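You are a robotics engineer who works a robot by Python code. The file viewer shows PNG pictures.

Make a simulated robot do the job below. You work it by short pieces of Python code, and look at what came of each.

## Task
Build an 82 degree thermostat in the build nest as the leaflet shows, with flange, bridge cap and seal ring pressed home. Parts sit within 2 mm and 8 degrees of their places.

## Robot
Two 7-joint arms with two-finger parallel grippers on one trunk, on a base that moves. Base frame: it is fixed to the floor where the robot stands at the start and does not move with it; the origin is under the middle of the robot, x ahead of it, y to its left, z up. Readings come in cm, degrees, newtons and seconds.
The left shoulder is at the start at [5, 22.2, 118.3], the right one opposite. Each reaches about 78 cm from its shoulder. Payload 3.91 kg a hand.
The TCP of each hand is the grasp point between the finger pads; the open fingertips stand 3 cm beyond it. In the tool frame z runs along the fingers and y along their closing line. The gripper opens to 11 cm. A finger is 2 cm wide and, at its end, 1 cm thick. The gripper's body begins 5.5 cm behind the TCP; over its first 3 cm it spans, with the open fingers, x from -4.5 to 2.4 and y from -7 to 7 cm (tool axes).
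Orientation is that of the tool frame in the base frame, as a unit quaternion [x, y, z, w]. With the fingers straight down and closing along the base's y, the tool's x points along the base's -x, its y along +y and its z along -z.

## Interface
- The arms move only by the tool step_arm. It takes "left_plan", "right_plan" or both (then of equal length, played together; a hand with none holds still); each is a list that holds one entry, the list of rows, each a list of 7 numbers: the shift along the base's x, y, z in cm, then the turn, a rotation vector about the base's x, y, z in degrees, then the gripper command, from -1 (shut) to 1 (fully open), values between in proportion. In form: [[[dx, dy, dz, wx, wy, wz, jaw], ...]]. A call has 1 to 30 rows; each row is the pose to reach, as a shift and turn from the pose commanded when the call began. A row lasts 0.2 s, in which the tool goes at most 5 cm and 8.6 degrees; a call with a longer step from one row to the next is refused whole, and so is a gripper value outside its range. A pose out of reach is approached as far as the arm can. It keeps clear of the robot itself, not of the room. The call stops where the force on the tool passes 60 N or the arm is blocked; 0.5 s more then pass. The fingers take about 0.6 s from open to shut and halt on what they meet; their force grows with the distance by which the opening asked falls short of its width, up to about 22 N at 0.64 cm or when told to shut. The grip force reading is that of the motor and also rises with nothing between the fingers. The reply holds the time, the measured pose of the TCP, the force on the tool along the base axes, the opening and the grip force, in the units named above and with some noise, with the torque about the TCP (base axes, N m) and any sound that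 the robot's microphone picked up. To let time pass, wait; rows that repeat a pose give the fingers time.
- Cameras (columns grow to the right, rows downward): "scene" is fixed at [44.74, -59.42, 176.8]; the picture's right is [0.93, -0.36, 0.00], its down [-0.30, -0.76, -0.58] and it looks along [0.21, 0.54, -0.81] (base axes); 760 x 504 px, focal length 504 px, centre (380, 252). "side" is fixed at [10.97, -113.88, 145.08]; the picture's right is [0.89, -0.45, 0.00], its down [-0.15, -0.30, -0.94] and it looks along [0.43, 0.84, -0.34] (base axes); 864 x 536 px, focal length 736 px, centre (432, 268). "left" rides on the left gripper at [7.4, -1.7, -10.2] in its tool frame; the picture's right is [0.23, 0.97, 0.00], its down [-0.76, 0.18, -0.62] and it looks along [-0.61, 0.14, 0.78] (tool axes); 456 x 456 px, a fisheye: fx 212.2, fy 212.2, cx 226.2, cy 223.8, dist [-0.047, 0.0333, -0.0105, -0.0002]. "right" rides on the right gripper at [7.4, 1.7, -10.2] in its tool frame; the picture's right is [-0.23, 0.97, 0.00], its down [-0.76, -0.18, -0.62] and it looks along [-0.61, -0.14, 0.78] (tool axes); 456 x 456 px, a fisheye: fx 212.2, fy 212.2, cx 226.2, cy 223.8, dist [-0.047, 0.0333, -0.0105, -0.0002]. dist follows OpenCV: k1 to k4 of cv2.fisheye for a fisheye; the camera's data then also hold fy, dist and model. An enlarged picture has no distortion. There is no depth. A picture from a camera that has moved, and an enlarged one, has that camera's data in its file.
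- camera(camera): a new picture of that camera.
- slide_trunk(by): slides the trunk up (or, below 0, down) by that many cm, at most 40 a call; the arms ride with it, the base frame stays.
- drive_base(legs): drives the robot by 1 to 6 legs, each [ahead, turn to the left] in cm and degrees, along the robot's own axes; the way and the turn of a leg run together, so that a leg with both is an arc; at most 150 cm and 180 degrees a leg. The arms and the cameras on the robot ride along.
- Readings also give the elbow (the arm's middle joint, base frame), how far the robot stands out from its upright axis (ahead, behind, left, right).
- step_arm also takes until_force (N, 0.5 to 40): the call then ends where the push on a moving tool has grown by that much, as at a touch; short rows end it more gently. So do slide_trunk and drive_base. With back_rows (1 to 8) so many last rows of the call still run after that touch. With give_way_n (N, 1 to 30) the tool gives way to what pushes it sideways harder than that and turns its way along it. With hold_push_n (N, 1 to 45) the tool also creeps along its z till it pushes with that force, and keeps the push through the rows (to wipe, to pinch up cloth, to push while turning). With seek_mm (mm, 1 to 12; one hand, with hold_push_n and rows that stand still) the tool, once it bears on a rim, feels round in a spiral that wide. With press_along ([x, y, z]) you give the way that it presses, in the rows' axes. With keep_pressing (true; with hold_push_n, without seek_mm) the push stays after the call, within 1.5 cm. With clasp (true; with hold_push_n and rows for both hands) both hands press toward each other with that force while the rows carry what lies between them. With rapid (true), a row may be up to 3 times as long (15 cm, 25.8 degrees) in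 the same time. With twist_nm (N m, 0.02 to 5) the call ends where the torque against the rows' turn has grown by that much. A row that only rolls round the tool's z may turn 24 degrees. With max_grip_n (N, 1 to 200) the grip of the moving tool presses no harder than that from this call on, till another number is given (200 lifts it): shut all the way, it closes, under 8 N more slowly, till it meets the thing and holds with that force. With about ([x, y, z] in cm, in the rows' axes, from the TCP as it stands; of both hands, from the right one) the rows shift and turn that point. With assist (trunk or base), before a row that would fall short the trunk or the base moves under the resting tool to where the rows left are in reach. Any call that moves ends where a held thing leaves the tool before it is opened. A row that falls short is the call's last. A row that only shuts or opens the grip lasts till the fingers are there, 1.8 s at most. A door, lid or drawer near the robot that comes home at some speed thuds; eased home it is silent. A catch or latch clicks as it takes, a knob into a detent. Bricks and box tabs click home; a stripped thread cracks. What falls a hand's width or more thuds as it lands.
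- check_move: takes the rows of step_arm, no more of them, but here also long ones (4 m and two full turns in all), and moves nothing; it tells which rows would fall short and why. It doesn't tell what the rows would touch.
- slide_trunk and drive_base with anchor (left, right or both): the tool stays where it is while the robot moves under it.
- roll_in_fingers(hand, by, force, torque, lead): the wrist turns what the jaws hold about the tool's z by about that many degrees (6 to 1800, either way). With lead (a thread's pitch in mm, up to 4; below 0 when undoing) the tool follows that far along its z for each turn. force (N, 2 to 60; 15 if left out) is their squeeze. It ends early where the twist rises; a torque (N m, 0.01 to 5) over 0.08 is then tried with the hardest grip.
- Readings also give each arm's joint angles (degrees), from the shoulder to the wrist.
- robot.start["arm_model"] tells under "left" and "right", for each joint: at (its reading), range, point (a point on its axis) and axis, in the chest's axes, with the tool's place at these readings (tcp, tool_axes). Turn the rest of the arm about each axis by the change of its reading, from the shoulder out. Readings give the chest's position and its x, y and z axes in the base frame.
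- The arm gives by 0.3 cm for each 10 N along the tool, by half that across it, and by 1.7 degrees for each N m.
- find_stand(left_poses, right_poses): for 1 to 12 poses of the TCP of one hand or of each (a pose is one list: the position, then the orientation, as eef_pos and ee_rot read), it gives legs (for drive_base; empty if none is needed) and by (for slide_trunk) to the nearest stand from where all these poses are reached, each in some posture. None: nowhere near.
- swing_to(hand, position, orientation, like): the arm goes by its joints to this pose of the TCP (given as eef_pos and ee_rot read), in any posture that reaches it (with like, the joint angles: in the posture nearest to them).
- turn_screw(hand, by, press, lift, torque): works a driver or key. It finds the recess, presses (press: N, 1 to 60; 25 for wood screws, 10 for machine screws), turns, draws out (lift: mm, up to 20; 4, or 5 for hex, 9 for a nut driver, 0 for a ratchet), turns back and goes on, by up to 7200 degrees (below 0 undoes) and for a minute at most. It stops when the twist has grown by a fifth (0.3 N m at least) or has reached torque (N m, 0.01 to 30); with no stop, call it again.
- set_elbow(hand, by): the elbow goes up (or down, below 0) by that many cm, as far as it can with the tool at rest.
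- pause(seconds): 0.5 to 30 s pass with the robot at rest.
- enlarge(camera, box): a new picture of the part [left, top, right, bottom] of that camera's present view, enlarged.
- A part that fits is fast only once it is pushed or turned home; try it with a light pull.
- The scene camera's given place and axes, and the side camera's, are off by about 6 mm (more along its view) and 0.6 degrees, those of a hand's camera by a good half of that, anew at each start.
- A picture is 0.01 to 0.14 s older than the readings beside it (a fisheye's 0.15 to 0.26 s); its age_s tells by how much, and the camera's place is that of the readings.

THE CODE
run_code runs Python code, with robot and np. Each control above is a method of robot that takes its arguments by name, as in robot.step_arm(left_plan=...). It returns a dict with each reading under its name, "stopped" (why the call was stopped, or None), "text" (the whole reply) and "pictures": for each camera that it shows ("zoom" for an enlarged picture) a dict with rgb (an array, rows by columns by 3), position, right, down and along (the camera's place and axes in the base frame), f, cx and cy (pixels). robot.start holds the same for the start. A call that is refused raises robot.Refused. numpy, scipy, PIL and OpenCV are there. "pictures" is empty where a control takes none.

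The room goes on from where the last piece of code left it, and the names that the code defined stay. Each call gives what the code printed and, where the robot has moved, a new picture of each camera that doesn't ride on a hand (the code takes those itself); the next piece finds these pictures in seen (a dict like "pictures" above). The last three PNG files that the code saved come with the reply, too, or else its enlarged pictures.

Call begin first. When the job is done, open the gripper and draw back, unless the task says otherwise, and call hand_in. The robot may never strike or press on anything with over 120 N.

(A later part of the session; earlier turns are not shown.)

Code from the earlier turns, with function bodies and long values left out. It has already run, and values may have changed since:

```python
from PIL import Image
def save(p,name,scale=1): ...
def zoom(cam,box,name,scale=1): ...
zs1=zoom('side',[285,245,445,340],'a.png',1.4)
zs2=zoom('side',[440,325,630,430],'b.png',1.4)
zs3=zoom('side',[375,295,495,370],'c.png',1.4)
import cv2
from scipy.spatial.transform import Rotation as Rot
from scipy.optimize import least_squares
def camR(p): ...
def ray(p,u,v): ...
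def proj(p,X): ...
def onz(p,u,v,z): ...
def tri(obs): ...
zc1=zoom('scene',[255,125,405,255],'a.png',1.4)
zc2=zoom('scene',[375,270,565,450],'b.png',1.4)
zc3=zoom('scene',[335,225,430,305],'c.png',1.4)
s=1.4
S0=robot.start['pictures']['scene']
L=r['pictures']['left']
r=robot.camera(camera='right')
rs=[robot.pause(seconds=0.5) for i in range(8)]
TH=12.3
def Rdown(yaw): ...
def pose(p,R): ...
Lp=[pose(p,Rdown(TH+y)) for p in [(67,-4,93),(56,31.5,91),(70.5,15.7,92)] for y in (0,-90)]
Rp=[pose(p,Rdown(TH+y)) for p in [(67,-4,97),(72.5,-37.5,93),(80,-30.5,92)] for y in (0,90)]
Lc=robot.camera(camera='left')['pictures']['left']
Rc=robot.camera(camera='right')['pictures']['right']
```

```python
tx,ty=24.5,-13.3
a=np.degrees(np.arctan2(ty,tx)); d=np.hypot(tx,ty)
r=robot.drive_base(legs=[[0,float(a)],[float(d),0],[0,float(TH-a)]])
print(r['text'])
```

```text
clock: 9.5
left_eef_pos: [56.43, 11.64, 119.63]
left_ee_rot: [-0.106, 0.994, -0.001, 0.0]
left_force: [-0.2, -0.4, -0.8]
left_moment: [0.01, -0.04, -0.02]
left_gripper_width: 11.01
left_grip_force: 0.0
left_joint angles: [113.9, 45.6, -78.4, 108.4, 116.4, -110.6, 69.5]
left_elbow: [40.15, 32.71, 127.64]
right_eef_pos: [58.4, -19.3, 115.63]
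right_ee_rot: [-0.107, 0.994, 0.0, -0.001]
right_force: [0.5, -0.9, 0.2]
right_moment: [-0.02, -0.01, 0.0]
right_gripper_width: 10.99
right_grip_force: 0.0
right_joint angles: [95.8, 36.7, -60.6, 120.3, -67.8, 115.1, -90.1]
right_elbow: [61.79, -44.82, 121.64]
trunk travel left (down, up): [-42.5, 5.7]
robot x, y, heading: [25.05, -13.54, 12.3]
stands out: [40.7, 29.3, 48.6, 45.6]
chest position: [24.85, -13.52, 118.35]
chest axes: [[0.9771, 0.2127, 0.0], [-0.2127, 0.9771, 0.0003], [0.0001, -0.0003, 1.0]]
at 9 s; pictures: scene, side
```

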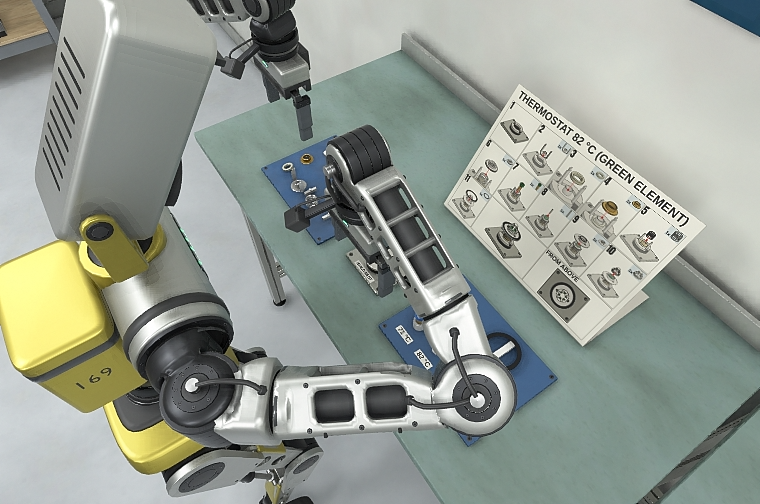

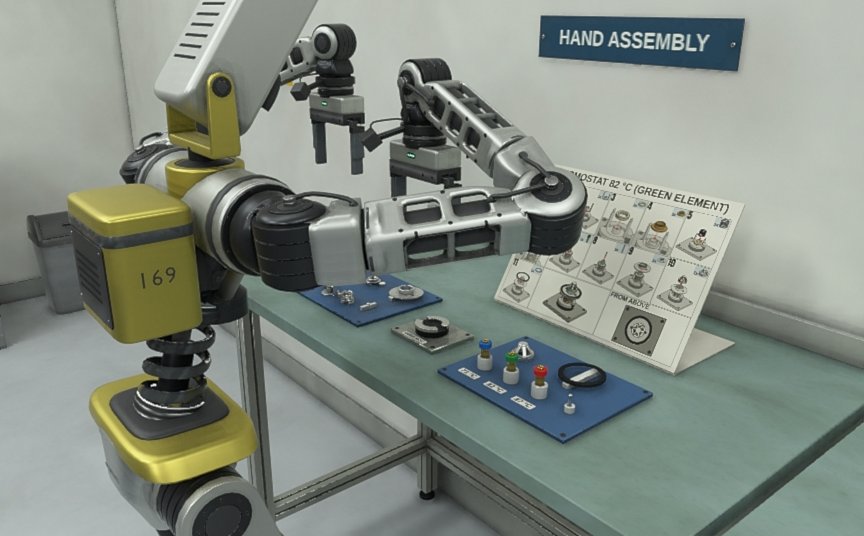

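```python
O=np.array([67.1,-3.95,0.]); RT=Rot.from_euler('z',TH,degrees=True)
def W(u,v=None,z=None):
    p=np.array(u if v is None else [u,v,z],float); return O+RT.apply(p)
def T(p): return RT.inv().apply(np.array(p,float)-O)
def RH(yaw=0,tu=0,tv=0):
    # tool orientation: fingers down, yaw about z relative to bench, then tilt rotvec (about u, about v)
    return RT*Rot.from_rotvec([tu,tv,0],degrees=True)*Rot.from_euler('z',yaw,degrees=True)*Rot.from_quat([0,1,0,0])
ST={'r':r}; JAW={'left':1.0,'right':1.0}
def upd(r):
    if 'left_eef_pos' in r: ST['r']=r
    return r
def cur(h):
    r=ST['r']; return np.array(r[h+'_eef_pos'],float),Rot.from_quat(r[h+'_ee_rot'])
def jw(w): return float(np.clip(w/11*2-1,-1,1))
def rows_to(h,p,R,jaw,step=3.0,astep=6,hold=0):
    p0,R0=cur(h); dp=np.array(p)-p0; dw=(R*R0.inv()).as_rotvec(degrees=True)
    n=int(max(1,np.ceil(np.linalg.norm(dp)/step),np.ceil(np.linalg.norm(dw)/astep)))
    rows=[[*map(float,dp*k/n),*map(float,dw*k/n),jaw] for k in range(1,n+1)]
    return rows+[rows[-1]]*hold
def info(h,r=None):
    r=r or ST['r']; p=np.array(r[h+'_eef_pos']);R=Rot.from_quat(r[h+'_ee_rot'])
    E=RT.inv()*R*Rot.from_quat([0,1,0,0]).inv(); zz=E.apply([0,0,1]); xx=E.apply([1,0,0])
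    F=r.get(h+'_mean force',r[h+'_force'])
    extra=[l for l in r['text'].split('\n') if not any(l.startswith(k) for k in('left_','right_','clock','trunk','robot x','stands','chest'))]
    print(h,'T',T(p),'yaw %.1f lean u %.2f v %.2f'%(np.degrees(np.arctan2(xx[1],xx[0])),np.degrees(np.arcsin(zz[0])),np.degrees(np.arcsin(zz[1]))),'F',RT.inv().apply(F).round(1),'w',r[h+'_gripper_width'],'g',r[h+'_grip_force'],'stop',r['stopped'],extra if extra else '')
def goto(h,p,R=None,w=None,step=3.0,astep=6,fine=0,quiet=False,**kw):
    # p in bench frame
    if w is not None: JAW[h]=jw(w)
    if R is None: R=cur(h)[1]
    P=W(p)
    for it in range(4):
        rows=rows_to(h,P,R,JAW[h],step,astep)
        r=upd(robot.step_arm(**{h+'_plan':[rows[:30]]},**kw))
        if len(rows)<=30 or r['stopped']: break
    for i in range(fine):
        if r['stopped']: break
        p1,R1=cur(h)
        if np.linalg.norm(p1-P)<0.015 and (R*R1.inv()).magnitude()<np.radians(0.15): break
        r=upd(robot.step_arm(**{h+'_plan':[rows_to(h,P,R,JAW[h],step,astep,hold=1)]}))
    if not quiet: info(h)
    return r
def chk(h,p,R):
    p0,R0=cur(h); dp=W(p)-p0; dw=(R*R0.inv()).as_rotvec(degrees=True)
    return robot.check_move(**{h+'_plan':[[[*map(float,dp),*map(float,dw),JAW[h]]]]})['text']
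info('left');info('right')
print(chk('left',(-2,26,106),RH(0)))
goto('left',(-2,26,106),RH(0),fine=2)
print(ST['r']['text'])
L=robot.camera(camera='left')['pictures']['left']; save(L,'a.png',2)
z=zoom('left',[126,60,326,260],'b.png',2); print({k:v for k,v in z.items() if k!='rgb'},z['rgb'].shape)
```

```text
left T [ -7.104  17.505 119.63 ] yaw -0.1 lean u 0.01 v 0.11 F [-0.3 -0.3 -0.8] w 11.01 g 0.0 stop None 
right T [-11.77  -13.144 115.63 ] yaw -0.0 lean u 0.11 v -0.01 F [ 0.3 -1.   0.2] w 10.99 g 0.0 stop None 
every row is in reach
left T [ -2.004  26.014 106.16 ] yaw 0.7 lean u -0.40 v -0.53 F [ 0.3 -0.2  0.2] w 11.01 g 0.0 stop None ["left joints allow a turn about the tool's z of: [220.0, -120.0]"]
clock: 12.3
left_eef_pos: [59.6, 21.04, 106.16]
left_ee_rot: [-0.113, 0.994, 0.005, 0.003]
left_force: [0.3, -0.1, 0.2]
left_moment: [-0.02, -0.04, 0.03]
left_gripper_width: 11.01
left_grip_force: 0.0
left_joint angles: [104.0, 59.6, -94.8, 109.2, 98.6, -94.7, 50.1]
left_elbow: [35.63, 36.61, 122.71]
right_eef_pos: [58.4, -19.25, 115.63]
right_ee_rot: [-0.107, 0.994, 0.0, -0.001]
right_force: [-0.8, 0.1, 0.1]
right_moment: [0.0, 0.04, -0.02]
right_gripper_width: 10.99
right_grip_force: 0.1
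right_joint angles: [95.4, 36.8, -60.8, 120.7, -68.2, 114.9, -90.1]
right_elbow: [62.02, -44.93, 121.67]
left joints allow a turn about the tool's z of: [220.0, -120.0]
trunk travel left (down, up): [-42.5, 5.7]
robot x, y, heading: [25.05, -13.53, 12.3]
stands out: [46.2, 29.3, 53.3, 45.6]
chest position: [24.81, -13.44, 118.56]
chest axes: [[0.977, 0.2132, 0.0], [-0.2132, 0.977, 0.0], [0.0, 0.0, 1.0]]
{'position': array([ 52.74,  17.78, 116.19]), 'right': array([-0.439,  0.899,  0.004]), 'down': array([0.7  , 0.339, 0.628]), 'along': array([ 0.563,  0.279, -0.778]), 'f': 329.7, 'cx': 228.4, 'cy': 383.5, 'age_s': 0.25} (456, 456, 3)
at 12 s; pictures: scene, side, a.png, b.png
```

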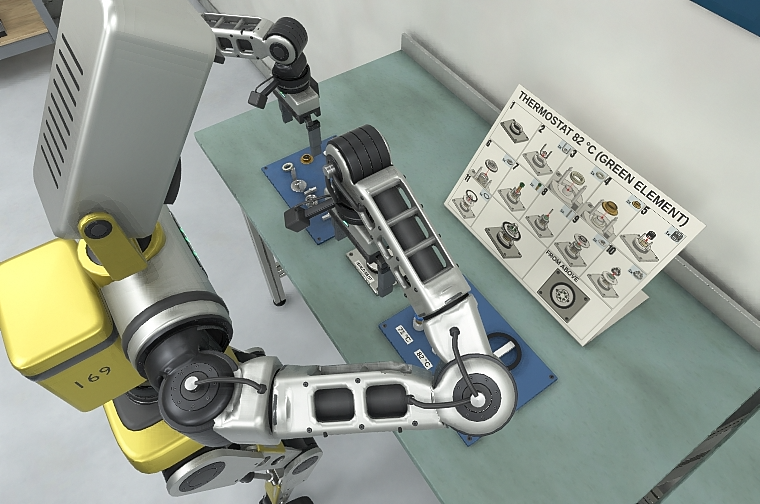

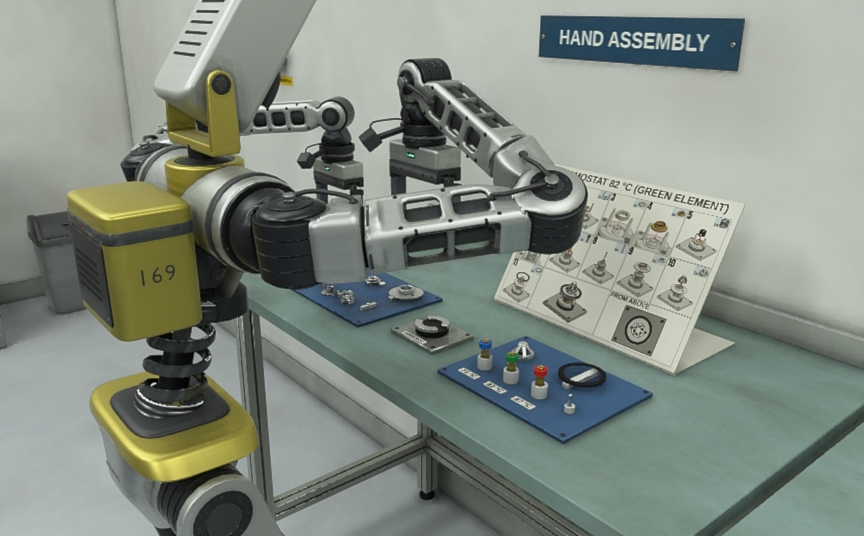

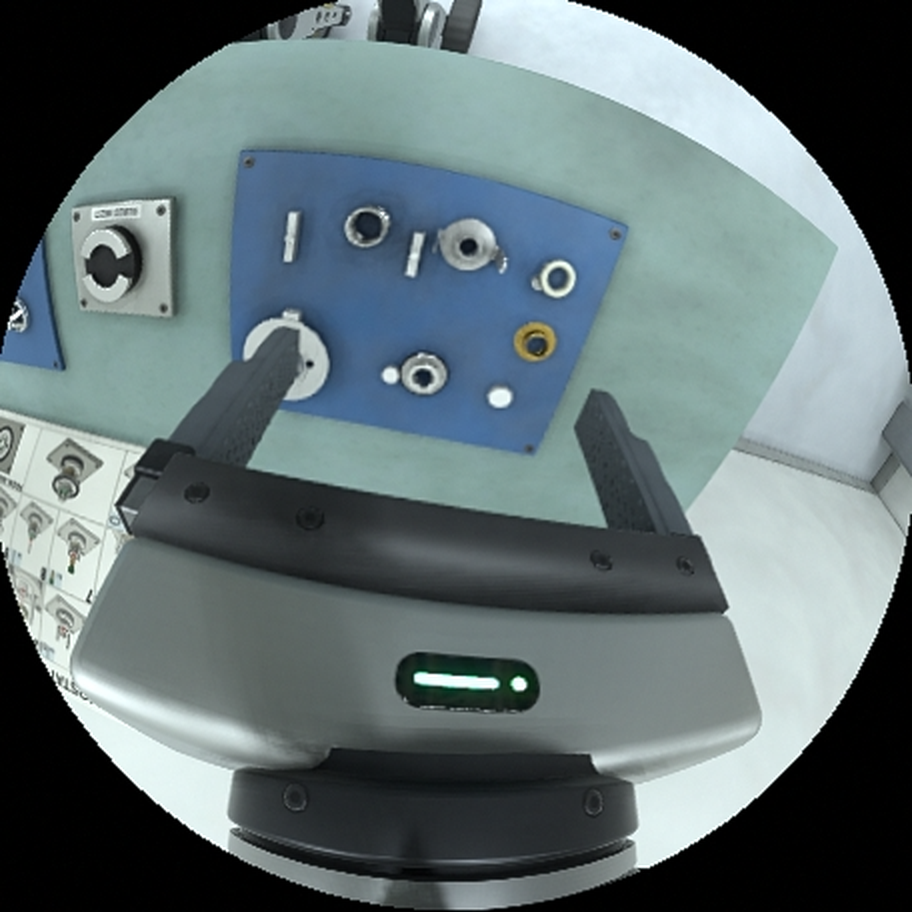

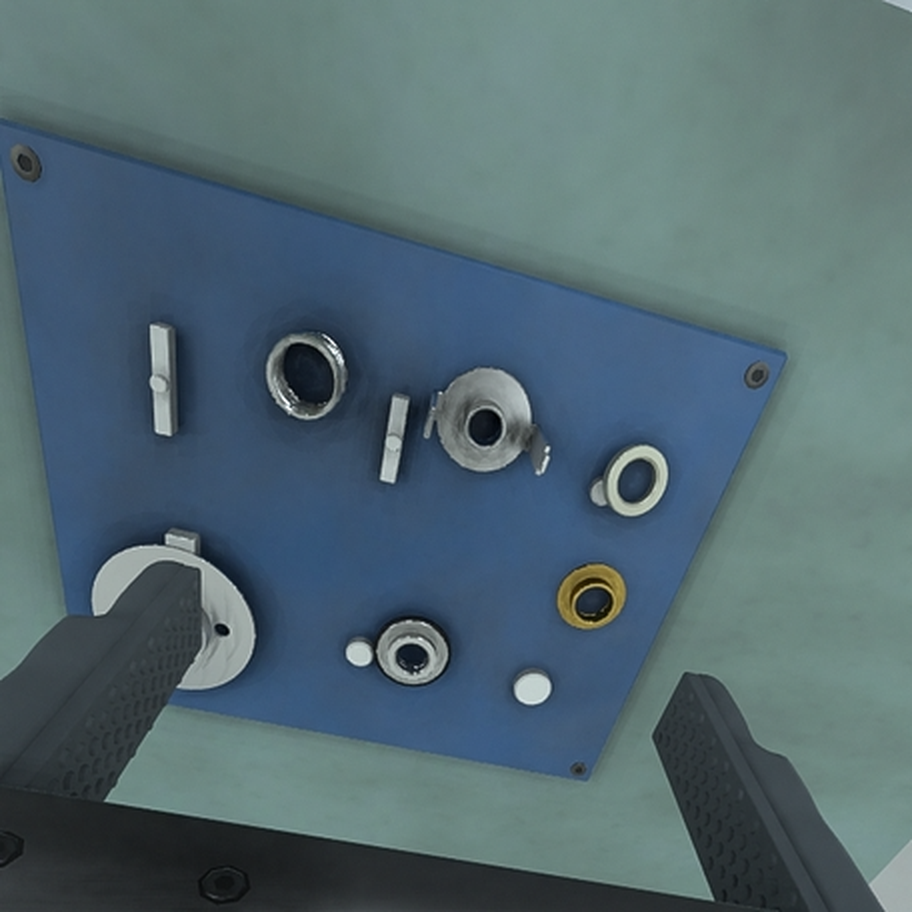

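```python
upd(robot.pause(seconds=1)); info('left')
for i in range(3):
    goto('left',(-2,26,106),RH(0)); upd(robot.pause(seconds=0.5)); info('left')
goto('left',(0,26,104),RH(0)); upd(robot.pause(seconds=0.5)); info('left');upd(robot.pause(seconds=1)); info('left')
for i in range(3):
    goto('left',(0,26,104),RH(0)); upd(robot.pause(seconds=0.5)); info('left')
print(ST['r']['chest position'],ST['r']['trunk travel left (down, up)'])
```

```text
left T [ -2.014  26.016 106.14 ] yaw 0.6 lean u -0.40 v -0.53 F [-0.3 -0.   0.2] w 11.01 g 0.1 stop None 
left T [ -1.875  26.232 106.01 ] yaw -0.4 lean u 0.14 v 0.22 F [ 0.   0.6 -0.3] w 11.01 g 0.0 stop None ["left joints allow a turn about the tool's z of: [220.0, -120.0]"]
left T [ -1.875  26.232 106.01 ] yaw -0.4 lean u 0.14 v 0.22 F [0.  0.  0.3] w 11.01 g 0.1 stop None 
left T [ -2.11   25.904 105.9  ] yaw 0.1 lean u 0.04 v 0.34 F [ 0.6  0.2 -0.1] w 11.01 g 0.0 stop None ["left joints allow a turn about the tool's z of: [220.0, -120.0]"]
left T [ -2.091  25.9   105.9  ] yaw 0.1 lean u 0.05 v 0.46 F [-0.1 -0.2 -0.2] w 11.01 g 0.2 stop None 
left T [ -2.01   25.893 106.06 ] yaw 0.1 lean u 0.29 v -0.49 F [ 0.2 -1.   0.3] w 11.01 g 0.0 stop None ["left joints allow a turn about the tool's z of: [220.0, -120.0]"]
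left T [ -2.018  25.904 106.07 ] yaw 0.1 lean u 0.31 v -0.38 F [ 0.  -0.1  0. ] w 11.01 g 0.0 stop None 
left T [  0.011  26.148 103.96 ] yaw -0.2 lean u -0.14 v -0.22 F [ 0.  -0.4  1.1] w 11.01 g 0.1 stop None ["left joints allow a turn about the tool's z of: [220.0, -120.0]"]
left T [  0.013  26.158 103.98 ] yaw -0.2 lean u -0.25 v -0.20 F [0.  0.1 0.2] w 11.01 g 0.1 stop None 
left T [  0.013  26.158 103.96 ] yaw -0.2 lean u -0.14 v -0.22 F [-0.1 -0.   0.3] w 11.01 g 0.0 stop None 
left T [  0.117  25.838 103.9  ] yaw 0.2 lean u -0.14 v -0.22 F [-0.4 -1.   0.1] w 11.01 g 0.0 stop None ["left joints allow a turn about the tool's z of: [220.0, -120.0]"]
left T [  0.125  25.826 103.93 ] yaw 0.2 lean u -0.25 v -0.20 F [ 0.  -0.2 -0. ] w 11.01 g 0.0 stop None 
left T [ -0.054  26.039 103.95 ] yaw 0.2 lean u 0.15 v 0.33 F [ 1.2 -0.1  0. ] w 11.01 g 0.0 stop None ["left joints allow a turn about the tool's z of: [220.0, -120.0]"]
left T [ -0.038  26.066 103.95 ] yaw 0.2 lean u 0.15 v 0.33 F [ 0.2 -0.  -0.2] w 11.01 g 0.0 stop None 
left T [ -0.069  26.063 104.13 ] yaw -0.3 lean u 0.04 v 0.34 F [-1.2 -0.4  0.4] w 11.01 g 0.1 stop None ["left joints allow a turn about the tool's z of: [220.0, -120.0]"]
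left T [ -0.06   26.061 104.15 ] yaw -0.3 lean u 0.04 v 0.34 F [ 0.1 -0.   0.4] w 11.01 g 0.0 stop None 
[24.81, -13.44, 118.56] [-42.5, 5.7]
at 22 s; pictures: scene, side
```

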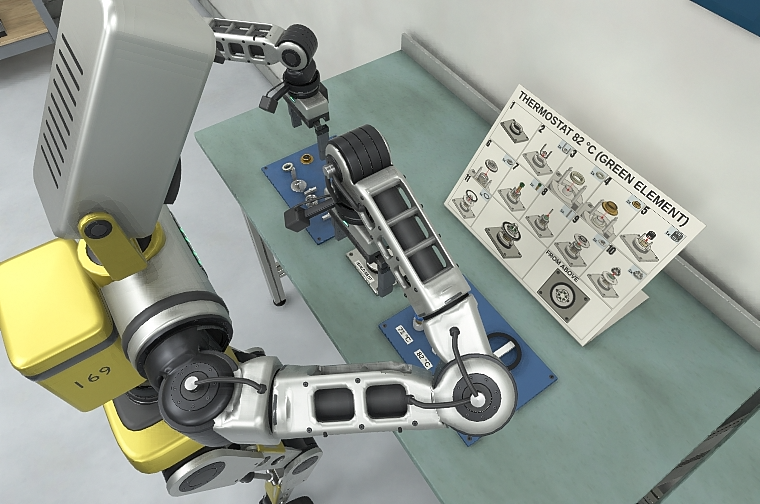

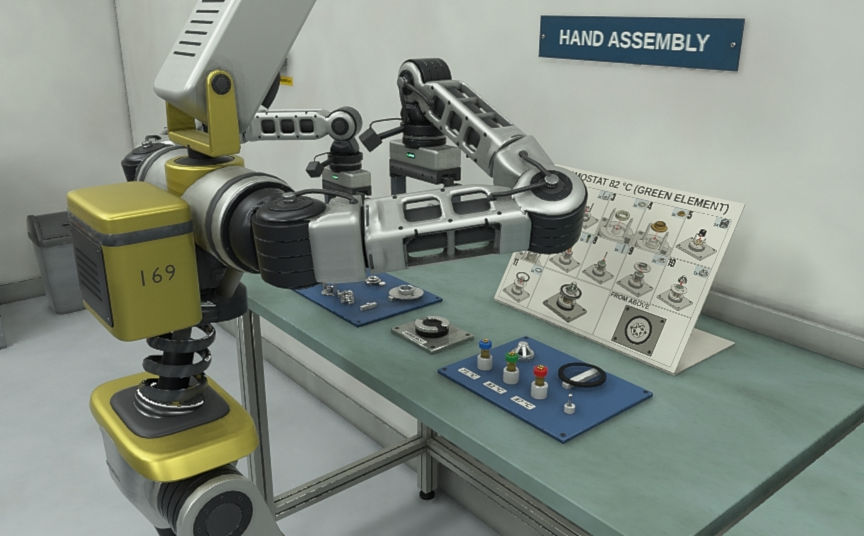

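```python
def rel(h,d,dw=(0,0,0),n=1,hold=0,w=None,quiet=False,**kw):
    if w is not None: JAW[h]=jw(w)
    d=RT.apply(np.array(d,float)); dw=RT.apply(np.array(dw,float))
    rows=[[*map(float,d*k/n),*map(float,dw*k/n),JAW[h]] for k in range(1,n+1)]
    rows+= [rows[-1]]*hold
    r=upd(robot.step_arm(**{h+'_plan':[rows]},**kw))
    if not quiet: info(h)
    return r
def info(h,r=None):
    r=r or ST['r']; p=np.array(r[h+'_eef_pos']);R=Rot.from_quat(r[h+'_ee_rot'])
    E=RT.inv()*R*Rot.from_quat([0,1,0,0]).inv(); zz=E.apply([0,0,1]); xx=E.apply([1,0,0])
    F=r.get(h+'_mean force',r[h+'_force'])
    extra=[l for l in r['text'].split('\n') if not any(l.startswith(k) for k in('left_','right_','clock','trunk','robot x','stands','chest','left joints','right joints'))]
    print(h[0],'T',T(p).round(2),'yaw %.1f lean %.2f %.2f'%(np.degrees(np.arctan2(xx[1],xx[0])),np.degrees(np.arcsin(zz[0])),np.degrees(np.arcsin(zz[1]))),'F',RT.inv().apply(F).round(1),'w',r[h+'_gripper_width'],'g',r[h+'_grip_force'],'t',r['clock'],'STOP '+str(r['stopped']) if r['stopped'] else '',extra if extra else '')
for i in range(3): rel('left',(0,0,0),hold=3); 
print('u steps')
for i in range(6): rel('left',(0.05,0,0)); print('     ',ST['r']['left_joint angles'])
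for i in range(6): rel('left',(-0.05,0,0))
print('z steps')
for i in range(5): rel('left',(0,0,-0.3))
for i in range(5): rel('left',(0,0,0.3))
```

```text
l T [ -0.07  26.06 104.14] yaw -0.3 lean 0.04 0.34 F [0.  0.1 0. ] w 11.01 g 0.1 t 22.4  
l T [ -0.07  26.06 104.14] yaw -0.3 lean 0.04 0.34 F [-0.  -0.1 -0.2] w 11.01 g 0.1 t 23.3  
l T [ -0.07  26.06 104.14] yaw -0.3 lean 0.04 0.34 F [-0.  -0.1  0.2] w 11.01 g 0.1 t 24.2  
u steps
l T [ -0.09  26.14 104.14] yaw -0.3 lean 0.04 0.34 F [ 0.7  0.7 -0.3] w 11.01 g 0.0 t 24.6  
      [100.8, 57.4, -95.3, 104.9, 96.9, -92.2, 47.1]
l T [ -0.09  26.15 104.13] yaw -0.3 lean 0.04 0.34 F [ 0.6 -0.3  1. ] w 11.01 g 0.1 t 24.9  
      [100.8, 57.4, -95.3, 104.9, 96.9, -92.2, 47.1]
l T [ -0.09  26.14 104.13] yaw -0.3 lean 0.04 0.34 F [-0.1  0.6  0.8] w 11.01 g 0.0 t 25.2  
      [100.8, 57.4, -95.3, 104.9, 96.9, -92.1, 47.1]
l T [  0.25  26.01 104.19] yaw -0.3 lean 0.04 0.34 F [ 0.5 -0.9  0. ] w 11.01 g 0.1 t 25.7  
      [100.8, 57.2, -95.2, 104.5, 96.9, -92.2, 46.9]
l T [  0.24  26.02 104.18] yaw -0.3 lean 0.04 0.34 F [ 0.1  0.8 -0.1] w 11.01 g 0.0 t 26.0  
      [100.8, 57.2, -95.2, 104.5, 96.9, -92.2, 46.9]
l T [  0.25  26.   104.18] yaw -0.3 lean 0.04 0.34 F [ 0.4  0.3 -0.1] w 11.01 g 0.1 t 26.3  
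      [100.8, 57.2, -95.2, 104.5, 96.9, -92.1, 46.9]
l T [  0.25  26.   104.18] yaw -0.3 lean 0.04 0.34 F [ 0.3  0.1 -0.4] w 11.01 g 0.0 t 26.6  
l T [  0.25  26.01 104.19] yaw -0.3 lean 0.04 0.34 F [-1.  -0.7  0.6] w 11.01 g 0.0 t 26.9  
l T [  0.25  26.01 104.19] yaw -0.3 lean 0.04 0.34 F [-0.2  0.4 -0.1] w 11.01 g 0.1 t 27.2  
l T [  0.15  26.11 104.11] yaw -0.2 lean 0.04 0.34 F [ 0.4 -0.2  0.1] w 11.01 g 0.1 t 27.6  
l T [ -0.14  26.05 104.09] yaw -0.2 lean 0.04 0.34 F [ 0.3 -0.8  0.5] w 11.01 g 0.1 t 28.0  
l T [ -0.14  26.04 104.09] yaw -0.2 lean 0.04 0.34 F [-0.3  0.3  0.1] w 11.01 g 0.1 t 28.3  
z steps
l T [  0.    26.02 103.9 ] yaw -0.3 lean 0.15 0.33 F [ 0.5  0.6 -0.8] w 11.01 g 0.0 t 28.8  
l T [ -0.07  26.17 103.38] yaw -0.3 lean 0.04 0.34 F [-0.8 -1.  -0.5] w 11.01 g 0.1 t 29.3  
l T [  0.01  26.13 103.22] yaw -0.3 lean 0.04 0.34 F [ 1.3  0.  -0.2] w 11.01 g 0.1 t 29.8  
l T [ -0.01  26.08 103.  ] yaw -0.3 lean 0.03 0.23 F [-0.4 -0.2 -0.3] w 11.01 g 0.1 t 30.3  
l T [  0.01  26.04 102.71] yaw -0.3 lean 0.03 0.23 F [-0.1 -0.2 -0.3] w 11.01 g 0.1 t 30.9  
l T [ -0.04  26.05 103.04] yaw -0.3 lean 0.04 0.34 F [-0.1  0.4 -0.1] w 11.01 g 0.2 t 31.4  
l T [ -0.1   26.13 103.32] yaw -0.2 lean 0.04 0.34 F [ 0.9 -0.3  0. ] w 11.01 g 0.0 t 31.9  
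l T [ -0.15  26.06 103.49] yaw -0.3 lean 0.15 0.33 F [-0.4 -0.2  0.3] w 11.01 g 0.2 t 32.4  
l T [  0.    26.11 103.97] yaw -0.3 lean 0.15 0.33 F [-0.3  0.3  0.5] w 11.01 g 0.0 t 32.9  
l T [ -0.07  26.06 104.19] yaw -0.3 lean 0.04 0.34 F [-0.1 -0.4 -0.3] w 11.01 g 0.1 t 33.5
at 33 s; pictures: scene, side
```

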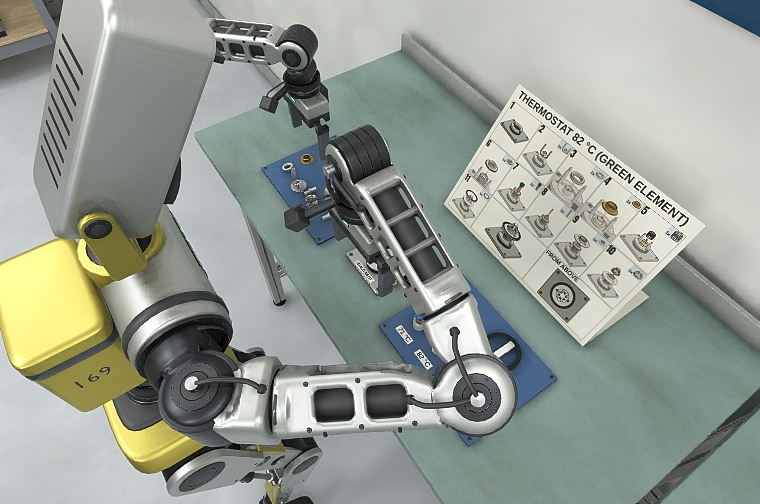

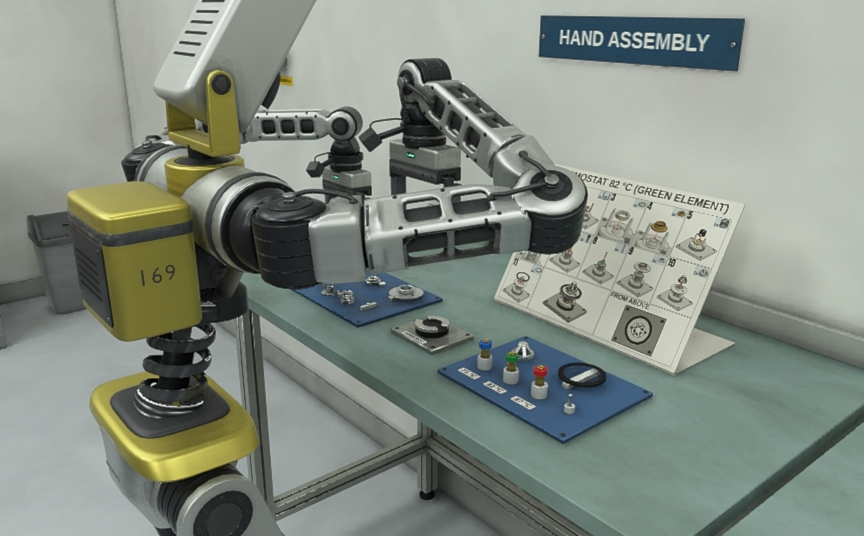

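```python
for by in [-0.3,-0.3,-1,-0.1,-0.1,0.1,0.1,1.6]:
    r=upd(robot.slide_trunk(by=by)); info('left'); print('    ',T(r['chest position']),r['left_joint angles'])
print('slow rows')
for i in range(3): rel('left',(0,0,-0.5),n=10)
for i in range(3): rel('left',(0,0,0.5),n=10)
```

```text
l T [ -0.    26.04 103.91] yaw -0.3 lean 0.03 0.23 F [ 0.4  0.6 -0.1] w 11.01 g 0.1 t 34.3  
     [-43.242  -0.233 117.99 ] [102.3, 57.3, -96.5, 105.0, 97.6, -91.9, 47.2]
l T [  0.09  25.93 103.53] yaw -0.3 lean 0.04 0.34 F [ 0.9 -0.2  0. ] w 11.01 g 0.1 t 35.0  
     [-43.333  -0.367 117.8  ] [102.4, 57.3, -96.8, 105.0, 97.6, -91.7, 47.1]
l T [ -0.19  26.03 102.54] yaw -0.2 lean 0.04 0.34 F [-0.3  0.2  0. ] w 11.01 g 0.0 t 35.8  
     [-43.35  -0.21 116.8 ] [102.5, 57.4, -96.9, 105.0, 97.7, -91.7, 47.1]
l T [  0.04  26.09 102.38] yaw -0.3 lean 0.04 0.34 F [-0.9 -0.3 -0.5] w 11.01 g 0.2 t 36.4  
     [-43.328  -0.204 116.8  ] [102.3, 57.4, -96.9, 105.0, 97.6, -91.6, 47.1]
l T [ -0.16  26.16 102.39] yaw -0.3 lean 0.14 0.22 F [ 0.9 -0.6 -0.3] w 11.01 g 0.1 t 37.1  
     [-43.326  -0.195 116.76 ] [101.9, 57.4, -96.4, 105.1, 97.4, -91.8, 47.1]
l T [ -0.06  25.98 102.37] yaw -0.3 lean 0.04 0.34 F [0.5 0.3 0.7] w 11.01 g 0.0 t 37.6  
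     [-43.336  -0.193 116.77 ] [102.0, 57.4, -96.3, 105.0, 97.5, -91.9, 47.1]
l T [ -0.1   26.02 102.5 ] yaw -0.3 lean 0.04 0.34 F [-0.6 -0.8  1.2] w 11.01 g 0.1 t 38.1  
     [-43.336  -0.193 116.77 ] [102.1, 57.4, -96.2, 105.0, 97.5, -92.0, 47.1]
l T [ -0.11  25.98 104.15] yaw -0.2 lean -0.14 -0.22 F [-0.3 -0.  -0.4] w 11.01 g 0.0 t 39.0  
     [-43.301  -0.313 118.11 ] [102.6, 57.2, -96.3, 105.1, 97.5, -92.5, 47.4]
slow rows
l T [ -0.22  26.   103.66] yaw -0.2 lean -0.14 -0.22 F [ 0.1 -0.5 -1. ] w 11.01 g 0.1 t 41.2  
l T [ -0.21  26.   103.1 ] yaw -0.2 lean -0.14 -0.22 F [-0.7  0.4  0.3] w 11.01 g 0.1 t 43.5  
l T [ -0.11  26.04 102.66] yaw -0.2 lean -0.14 -0.22 F [ 0.1  0.7 -0.1] w 11.01 g 0.2 t 45.6  
l T [ -0.19  26.09 103.2 ] yaw -0.1 lean -0.14 -0.22 F [-0.1  0.4  0. ] w 11.01 g 0.0 t 47.8  
l T [ -0.01  26.07 103.6 ] yaw -0.1 lean -0.14 -0.22 F [-0.3 -0.5  0.1] w 11.01 g 0.0 t 50.1  
l T [ -0.14  26.09 104.14] yaw -0.1 lean -0.14 -0.22 F [ 1.  -0.9  0.1] w 11.01 g 0.0 t 52.5
at 53 s; pictures: scene, side
```

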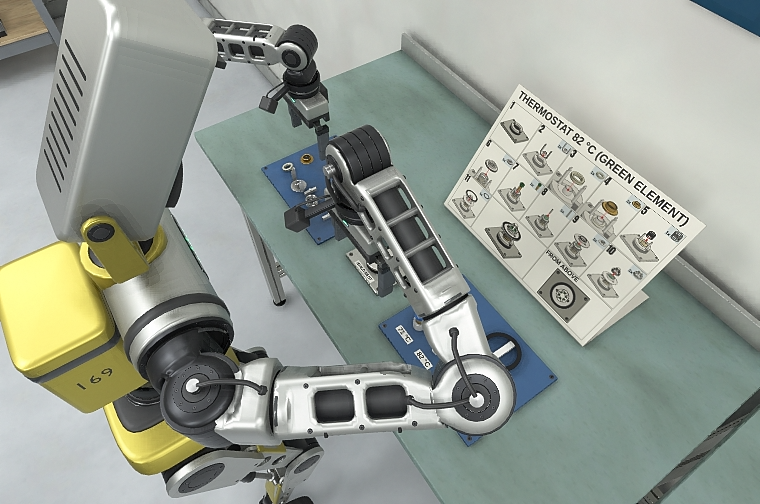

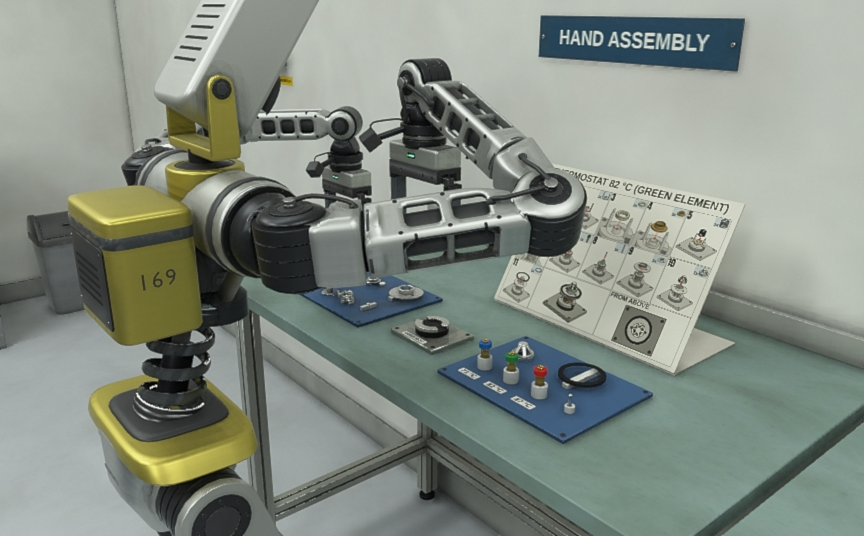

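```python
CMD={h:list(cur(h)) for h in('left','right')}
def resync(h): CMD[h]=list(cur(h))
def _filter(h,g=0.25):
    p,R=cur(h); CMD[h][0]=CMD[h][0]+g*(p-CMD[h][0]); CMD[h][1]=Rot.from_rotvec(g*(R*CMD[h][1].inv()).as_rotvec())*CMD[h][1]
def goto(h,p,R=None,w=None,step=3.0,astep=6,quiet=False,hold=0,g=0.25,**kw):
    if w is not None: JAW[h]=jw(w)
    if R is None: R=CMD[h][1]
    P=W(p)
    while True:
        p0,R0=CMD[h]; dp=P-p0; dw=(R*R0.inv()).as_rotvec(degrees=True)
        n=int(max(1,np.ceil(np.linalg.norm(dp)/step-1e-6),np.ceil(np.linalg.norm(dw)/astep-1e-6)))
        m=min(n,30-hold)
        rows=[[*map(float,dp*k/n),*map(float,dw*k/n),JAW[h]] for k in range(1,m+1)]
        if m==n: rows+=[rows[-1]]*hold
        r=upd(robot.step_arm(**{h+'_plan':[rows]},**kw))
        CMD[h]=[p0+dp*m/n,Rot.from_rotvec(dw*m/n,degrees=True)*R0]
        if r['stopped']: resync(h); break
        if np.linalg.norm(cur(h)[0]-CMD[h][0])>0.8: print('far from cmd',T(CMD[h][0])); resync(h); r['stopped']='short'; break
        if m==n: _filter(h,g); break
    if not quiet: info(h)
    return r
def rel(h,d,dw=(0,0,0),**kw):
    kw.setdefault('g',0)
    return goto(h,T(CMD[h][0])+np.array(d,float),Rot.from_rotvec(RT.apply(np.array(dw,float)),degrees=True)*CMD[h][1],**kw)
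def chk(h,p,R):
    p0,R0=CMD[h]; dp=W(p)-p0; dw=(R*R0.inv()).as_rotvec(degrees=True)
    return robot.check_move(**{h+'_plan':[[[*map(float,dp),*map(float,dw),JAW[h]]]]})['text']
CAL={c:np.zeros(6) for c in('left','right','scene','side')}
def fix(p,cal=None):
    c=CAL[p['cam']] if cal is None else cal
    R=camR(p['raw']); q=dict(p); R2=Rot.from_rotvec(c[3:],degrees=True).as_matrix()@R
    q['position']=np.array(p['raw']['position'])+R.T@c[:3]; q['right'],q['down'],q['along']=R2; return q
def wrap(z,cam):
    z=dict(z); z['raw']={k:z[k] for k in('position','right','down','along')}; z['cam']=cam
    if cam in('left','right'): z['tcp']=cur(cam); z['w']=ST['r'][cam+'_gripper_width']
    return fix(z)
def snap(cam): return wrap(robot.camera(camera=cam)['pictures'][cam],cam)
SZ={'left':(456,456),'right':(456,456),'scene':(760,504),'side':(864,536)}
def look(cam,X,half=None,full=None,minpx=None):
    full=full or snap(cam); Xw=W(X); c=proj(full,Xw)[0]; w_,h_=SZ[cam]
    dist=np.linalg.norm(Xw-full['position']); hp=max((half or 0)/dist*full['f'],h_/12 if minpx is None else minpx)
    hw=hp*w_/h_
    box=[c[0]-hw,c[1]-hp,c[0]+hw,c[1]+hp]
    if box[0]<0 or box[1]<0 or box[2]>w_ or box[3]>h_:
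        dx=max(0,-box[0])-max(0,box[2]-w_);dy=max(0,-box[1])-max(0,box[3]-h_); box=[box[0]+dx,box[1]+dy,box[2]+dx,box[3]+dy]
    return wrap(robot.enlarge(camera=cam,box=[int(round(b)) for b in box])['pictures']['zoom'],cam)
def ortho(p,X,half,n=200):
    # picture: up = +u, left = +v
    g=(np.arange(n)+0.5)/n*2*half-half; cc,rr=np.meshgrid(g,g)
    P=np.c_[X[0]-rr.ravel(),X[1]-cc.ravel(),np.full(n*n,X[2])]
    uv=proj(p,O+RT.apply(P)).astype(np.float32).reshape(n,n,2)-PIXOFF
    return cv2.remap(np.asarray(p['rgb']).astype(np.uint8),uv[...,0],uv[...,1],cv2.INTER_LINEAR)
PIXOFF=0.0
def ortho_pt(X,half,n,c,r): return np.array([X[0]-((r+0.5)/n*2*half-half),X[1]-((c+0.5)/n*2*half-half),X[2]])
def tile(ims,cols,name):
    h=max(i.shape[0] for i in ims);w=max(i.shape[1] for i in ims);rows=(len(ims)+cols-1)//cols
    A=np.zeros((rows*h,cols*w,3),np.uint8)
    for k,i in enumerate(ims): A[k//cols*h:k//cols*h+i.shape[0],k%cols*w:k%cols*w+i.shape[1]]=i
    Image.fromarray(A).save(name)
LM={'a1':T([51.08,33.39,87.9]),'b1':T([70.54,38.34,87.9]),'c1':T([76.0,12.43,87.9]),'d1':T([56.69,7.75,87.9]),
    'an':T([61.835,1.21,88.2]),'cn':T([72.32,-7.09,88.2]),'dn':T([64.08,-9.08,88.2]),'bn':T([70.08,3.2,88.2]),
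    'a2':T([62.2,-17.23,87.9]),'b2':T([81.43,-12.69,87.9]),'d2':T([67.74,-42.42,87.9]),'c2':T([86.97,-37.9,87.9])}
for k in LM: print(k,LM[k])
print(chk('right',(-8,-32,108),RH(0)))
goto('right',(-8,-32,108),RH(0))
goto('left',(0,8,103),RH(0))
f=snap('left'); save(f,'a.png',2)
ims=[]
for k in ['c1','d1','an','bn','cn','dn']:
    z=look('left',LM[k],full=f); ims.append(ortho(z,LM[k],1.5))
tile(ims,3,'b.png')
```

```text
a1 [-7.698 39.896 87.9  ]
b1 [12.37  40.586 87.9  ]
c1 [12.185 14.108 87.9  ]
d1 [-7.679 13.649 87.9  ]
an [-4.045  6.163 88.2  ]
cn [ 4.431 -4.18  88.2  ]
dn [-4.044 -4.369 88.2  ]
bn [ 4.435  6.351 88.2  ]
a2 [ -7.617 -11.931  87.9  ]
b2 [ 12.139 -11.592  87.9  ]
d2 [ -7.57  -37.723  87.9  ]
c2 [ 12.182 -37.404  87.9  ]
every row is in reach
r T [ -7.78 -31.98 108.  ] yaw -0.0 lean 0.10 -0.13 F [-0.1  0.   0.6] w 10.99 g 0.0 t 54.4  
l T [  0.18   7.84 103.06] yaw -0.2 lean 0.34 -0.04 F [-0.2  0.7 -0.2] w 11.01 g 0.0 t 56.2
at 56 s; pictures: scene, side, a.png, b.png
```

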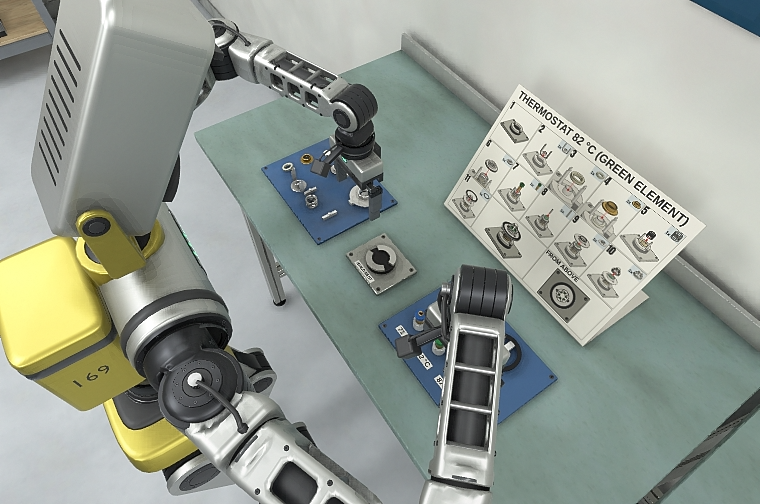

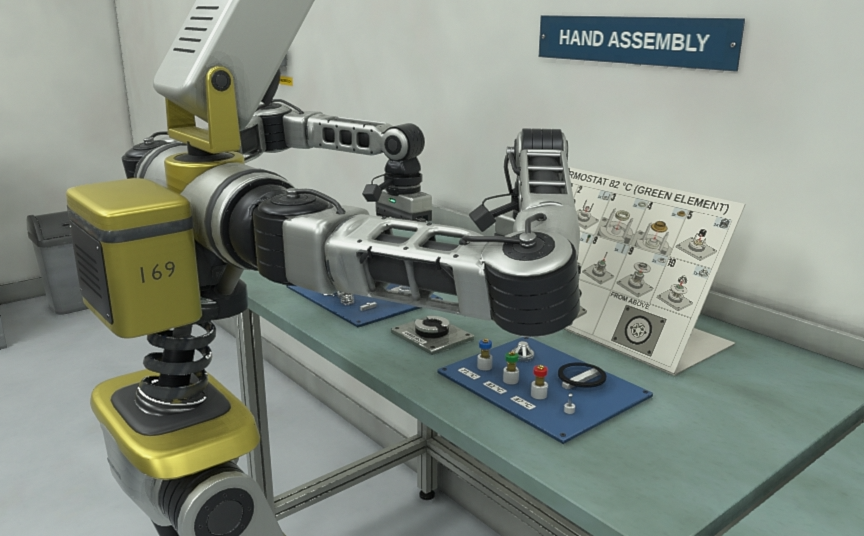

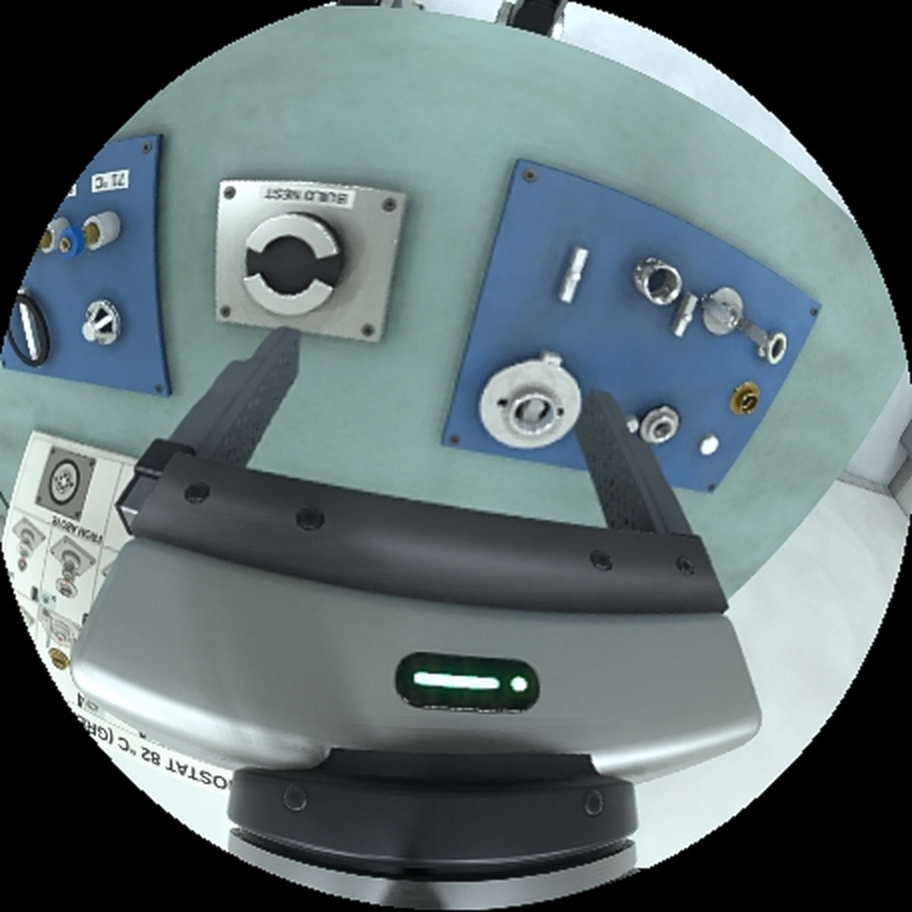

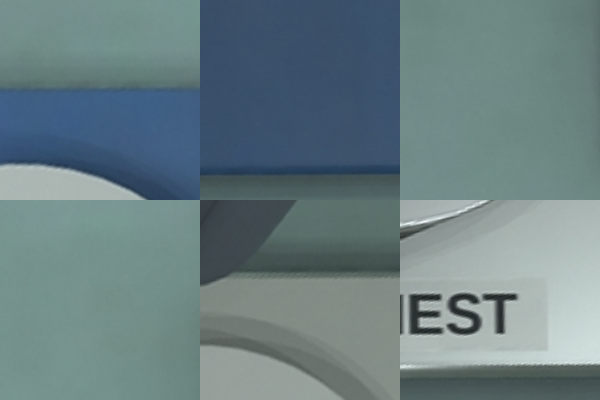

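```python
for k,uv in dict(dn=(229,191),an=(388,204),bn=(368,329),cn=(224,310),d1=(529,176),c1=(454,439),a1=(815,307),a2=(146,147),b2=(159,387)).items():
    print(k,T(onz(f,uv[0]/2-.25,uv[1]/2-.25,88.1)),LM[k],proj(f,W(LM[k]))*2)
print({k:v for k,v in f.items() if k!='rgb'})
print({k:v for k,v in z.items() if k!='rgb'})
save(z,'a.png',2)
```

```text
dn [-4.339 -7.316 88.1  ] [-4.044 -4.369 88.2  ] [[268.99  196.301]]
an [-4.316  2.962 88.1  ] [-4.045  6.163 88.2  ] [[441.043 217.635]]
bn [ 3.921  3.071 88.1  ] [ 4.435  6.351 88.2  ] [[415.833 345.074]]
cn [ 3.96  -7.351 88.1  ] [ 4.431 -4.18  88.2  ] [[263.096 320.999]]
d1 [-7.831 10.365 88.1  ] [-7.679 13.649 87.9  ] [[580.015 194.756]]
c1 [11.331 10.425 88.1  ] [12.185 14.108 87.9  ] [[497.496 454.05 ]]
a1 [-8.427 35.756 88.1  ] [-7.698 39.896 87.9  ] [[832.832 330.035]]
a2 [ -7.74  -14.529  88.1  ] [ -7.617 -11.931  87.9  ] [[176.309 144.631]]
b2 [ 11.324 -14.308  88.1  ] [ 12.139 -11.592  87.9  ] [[186.446 397.995]]
{'position': array([ 58.83,   0.5 , 113.19]), 'right': array([-0.425,  0.905,  0.   ]), 'down': array([0.71 , 0.333, 0.62 ]), 'along': array([ 0.561,  0.264, -0.785]), 'f': 212.2, 'cx': 226.2, 'cy': 223.8, 'fy': 212.2, 'dist': array([-0.047,  0.033, -0.011, -0.   ]), 'model': 'fisheye', 'age_s': 0.231, 'raw': {'position': array([ 58.83,   0.5 , 113.19]), 'right': array([-0.425,  0.905,  0.001]), 'down': array([0.71 , 0.334, 0.62 ]), 'along': array([ 0.561,  0.264, -0.785])}, 'cam': 'left', 'tcp': (array([ 65.61,   3.75, 103.06]), Rotation.from_matrix(array([[-0.978, -0.209, -0.006],
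                            [-0.209,  0.978, -0.001],
                            [ 0.006,  0.001, -1.   ]]))), 'w': 11.01}
{'position': array([ 58.83,   0.5 , 113.19]), 'right': array([-0.425,  0.905,  0.   ]), 'down': array([0.71 , 0.333, 0.62 ]), 'along': array([ 0.561,  0.264, -0.785]), 'f': 574.2, 'cx': 593.4, 'cy': 717.0, 'age_s': 0.231, 'raw': {'position': array([ 58.83,   0.5 , 113.19]), 'right': array([-0.425,  0.905,  0.001]), 'down': array([0.71 , 0.334, 0.62 ]), 'along': array([ 0.561,  0.264, -0.785])}, 'cam': 'left', 'tcp': (array([ 65.61,   3.75, 103.06]), Rotation.from_matrix(array([[-0.978, -0.209, -0.006],
                            [-0.209,  0.978, -0.001],
                            [ 0.006,  0.001, -1.   ]]))), 'w': 11.01}
at 56 s; pictures: a.png
```

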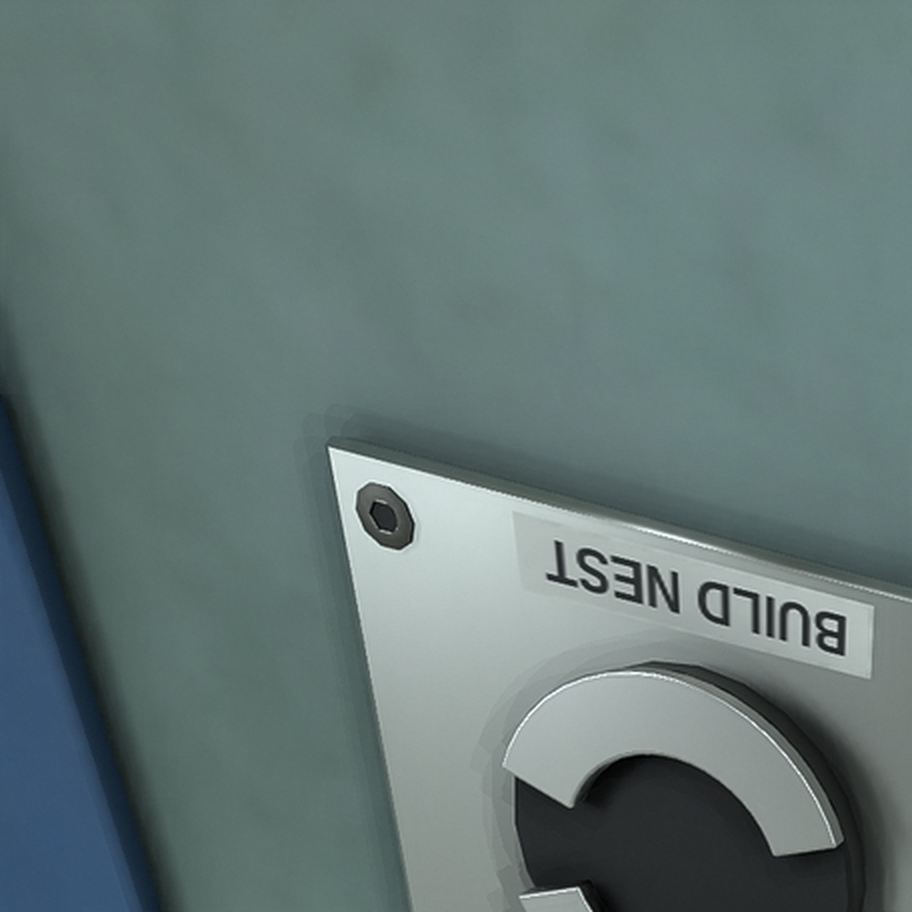

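```python
for k in LM: LM[k]=np.array([LM[k][0]*0.98-0.3,LM[k][1]*0.98-3.1,LM[k][2]+0.2])
from scipy import ndimage as ndi
def find_screw(z,X,half=1.5,n=200):
    im=ortho(z,X,half,n).astype(float); px=2*half/n
    g=ndi.gaussian_filter(im,(1,1,0))
    # search: circle of radius ~0.42 with strongest edge
    gx=ndi.sobel(g,1)/8; gy=ndi.sobel(g,0)/8
    yy,xx=np.mgrid[-40:41,-40:41]; rr=np.hypot(xx,yy)+1e-9
    wts=np.exp(-((rr*px-0.42)/0.035)**2); wts/=wts.sum()
    ch=2
    sc=cv2.filter2D(gx[...,ch],-1,wts*xx/rr)+cv2.filter2D(gy[...,ch],-1,wts*yy/rr)
    sc[:35]=0;sc[-35:]=0;sc[:,:35]=0;sc[:,-35:]=0
    r0,c0=np.unravel_index(np.argmax(sc),sc.shape); c=np.array([c0,r0],float)
    for it in range(2):
        pts=[]
        rs=np.arange(0.30,0.56,0.003)/px
        for a in np.linspace(0,2*np.pi,72,endpoint=False):
            pr=ndi.map_coordinates(g[...,ch],[c[1]+rs*np.sin(a),c[0]+rs*np.cos(a)],order=1)
            d=ndi.gaussian_filter1d(pr,4,order=1); i=np.argmax(d); pts.append(c+rs[i]*np.array([np.cos(a),np.sin(a)]))
        pts=np.array(pts)
        res=least_squares(lambda x:np.hypot(*(pts-x[:2]).T)-x[2],[*c,0.42/px],loss='soft_l1',f_scale=0.7); c=res.x[:2]
    rms=np.sqrt(np.mean(res.fun**2))*px
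    P=ortho_pt(X,half,n,*c); uv=proj(z,W(P))[0]
    vis=im.astype(np.uint8).copy(); cv2.circle(vis,tuple(int(round(a)) for a in c),int(res.x[2]),(255,0,0),1)
    return uv,P,res.x[2]*px,rms,sc.max(),vis
OBS=[]; PID=[0]
def collect(cam,keys=None,maxd=45):
    f=snap(cam); vs=[]; PID[0]+=1
    for k in (keys or LM):
        c=proj(f,W(LM[k]))[0]
        if cam in('left','right'):
            if np.hypot(c[0]-226,c[1]-224)>178 or c[1]>250 or np.linalg.norm(W(LM[k])-f['position'])>maxd: continue
        try: z=look(cam,LM[k],full=f,minpx=20 if cam in('left','right') else None)
        except robot.Refused as e: print(k,e); continue
        uv,P,rad,rms,sc,vis=find_screw(z,LM[k])
        ok=rms<0.028 and 0.36<rad<0.5 and sc>2
        cv2.putText(vis,'%s %.2f %.3f %s'%(k,rad,rms,'' if ok else 'X'),(3,15),0,0.5,(255,255,0),1); vs.append(vis)
        if ok: OBS.append(dict(cam=cam,k=k,uv=uv,pid=PID[0],p={a:b for a,b in z.items() if a!='rgb'}))
    return vs
vs=collect('left')
goto('left',(0,-1,97),RH(0)); vs+=collect('left')
goto('left',(0,2,98),RH(-45)); vs+=collect('left')
tile(vs,7,'a.png'); print(len(OBS)); print(z['f'])
```

```text
l T [-0.23 -1.07 96.7 ] yaw -0.2 lean 0.34 -0.04 F [-0.6 -0.9 -0.2] w 11.01 g 0.0 t 57.5  
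l T [ 0.05  1.96 98.04] yaw -45.3 lean 0.11 0.20 F [ 0.2 -0.2 -0.5] w 11.01 g 0.1 t 59.5  
13
574.2
at 60 s; pictures: scene, side, a.png
```

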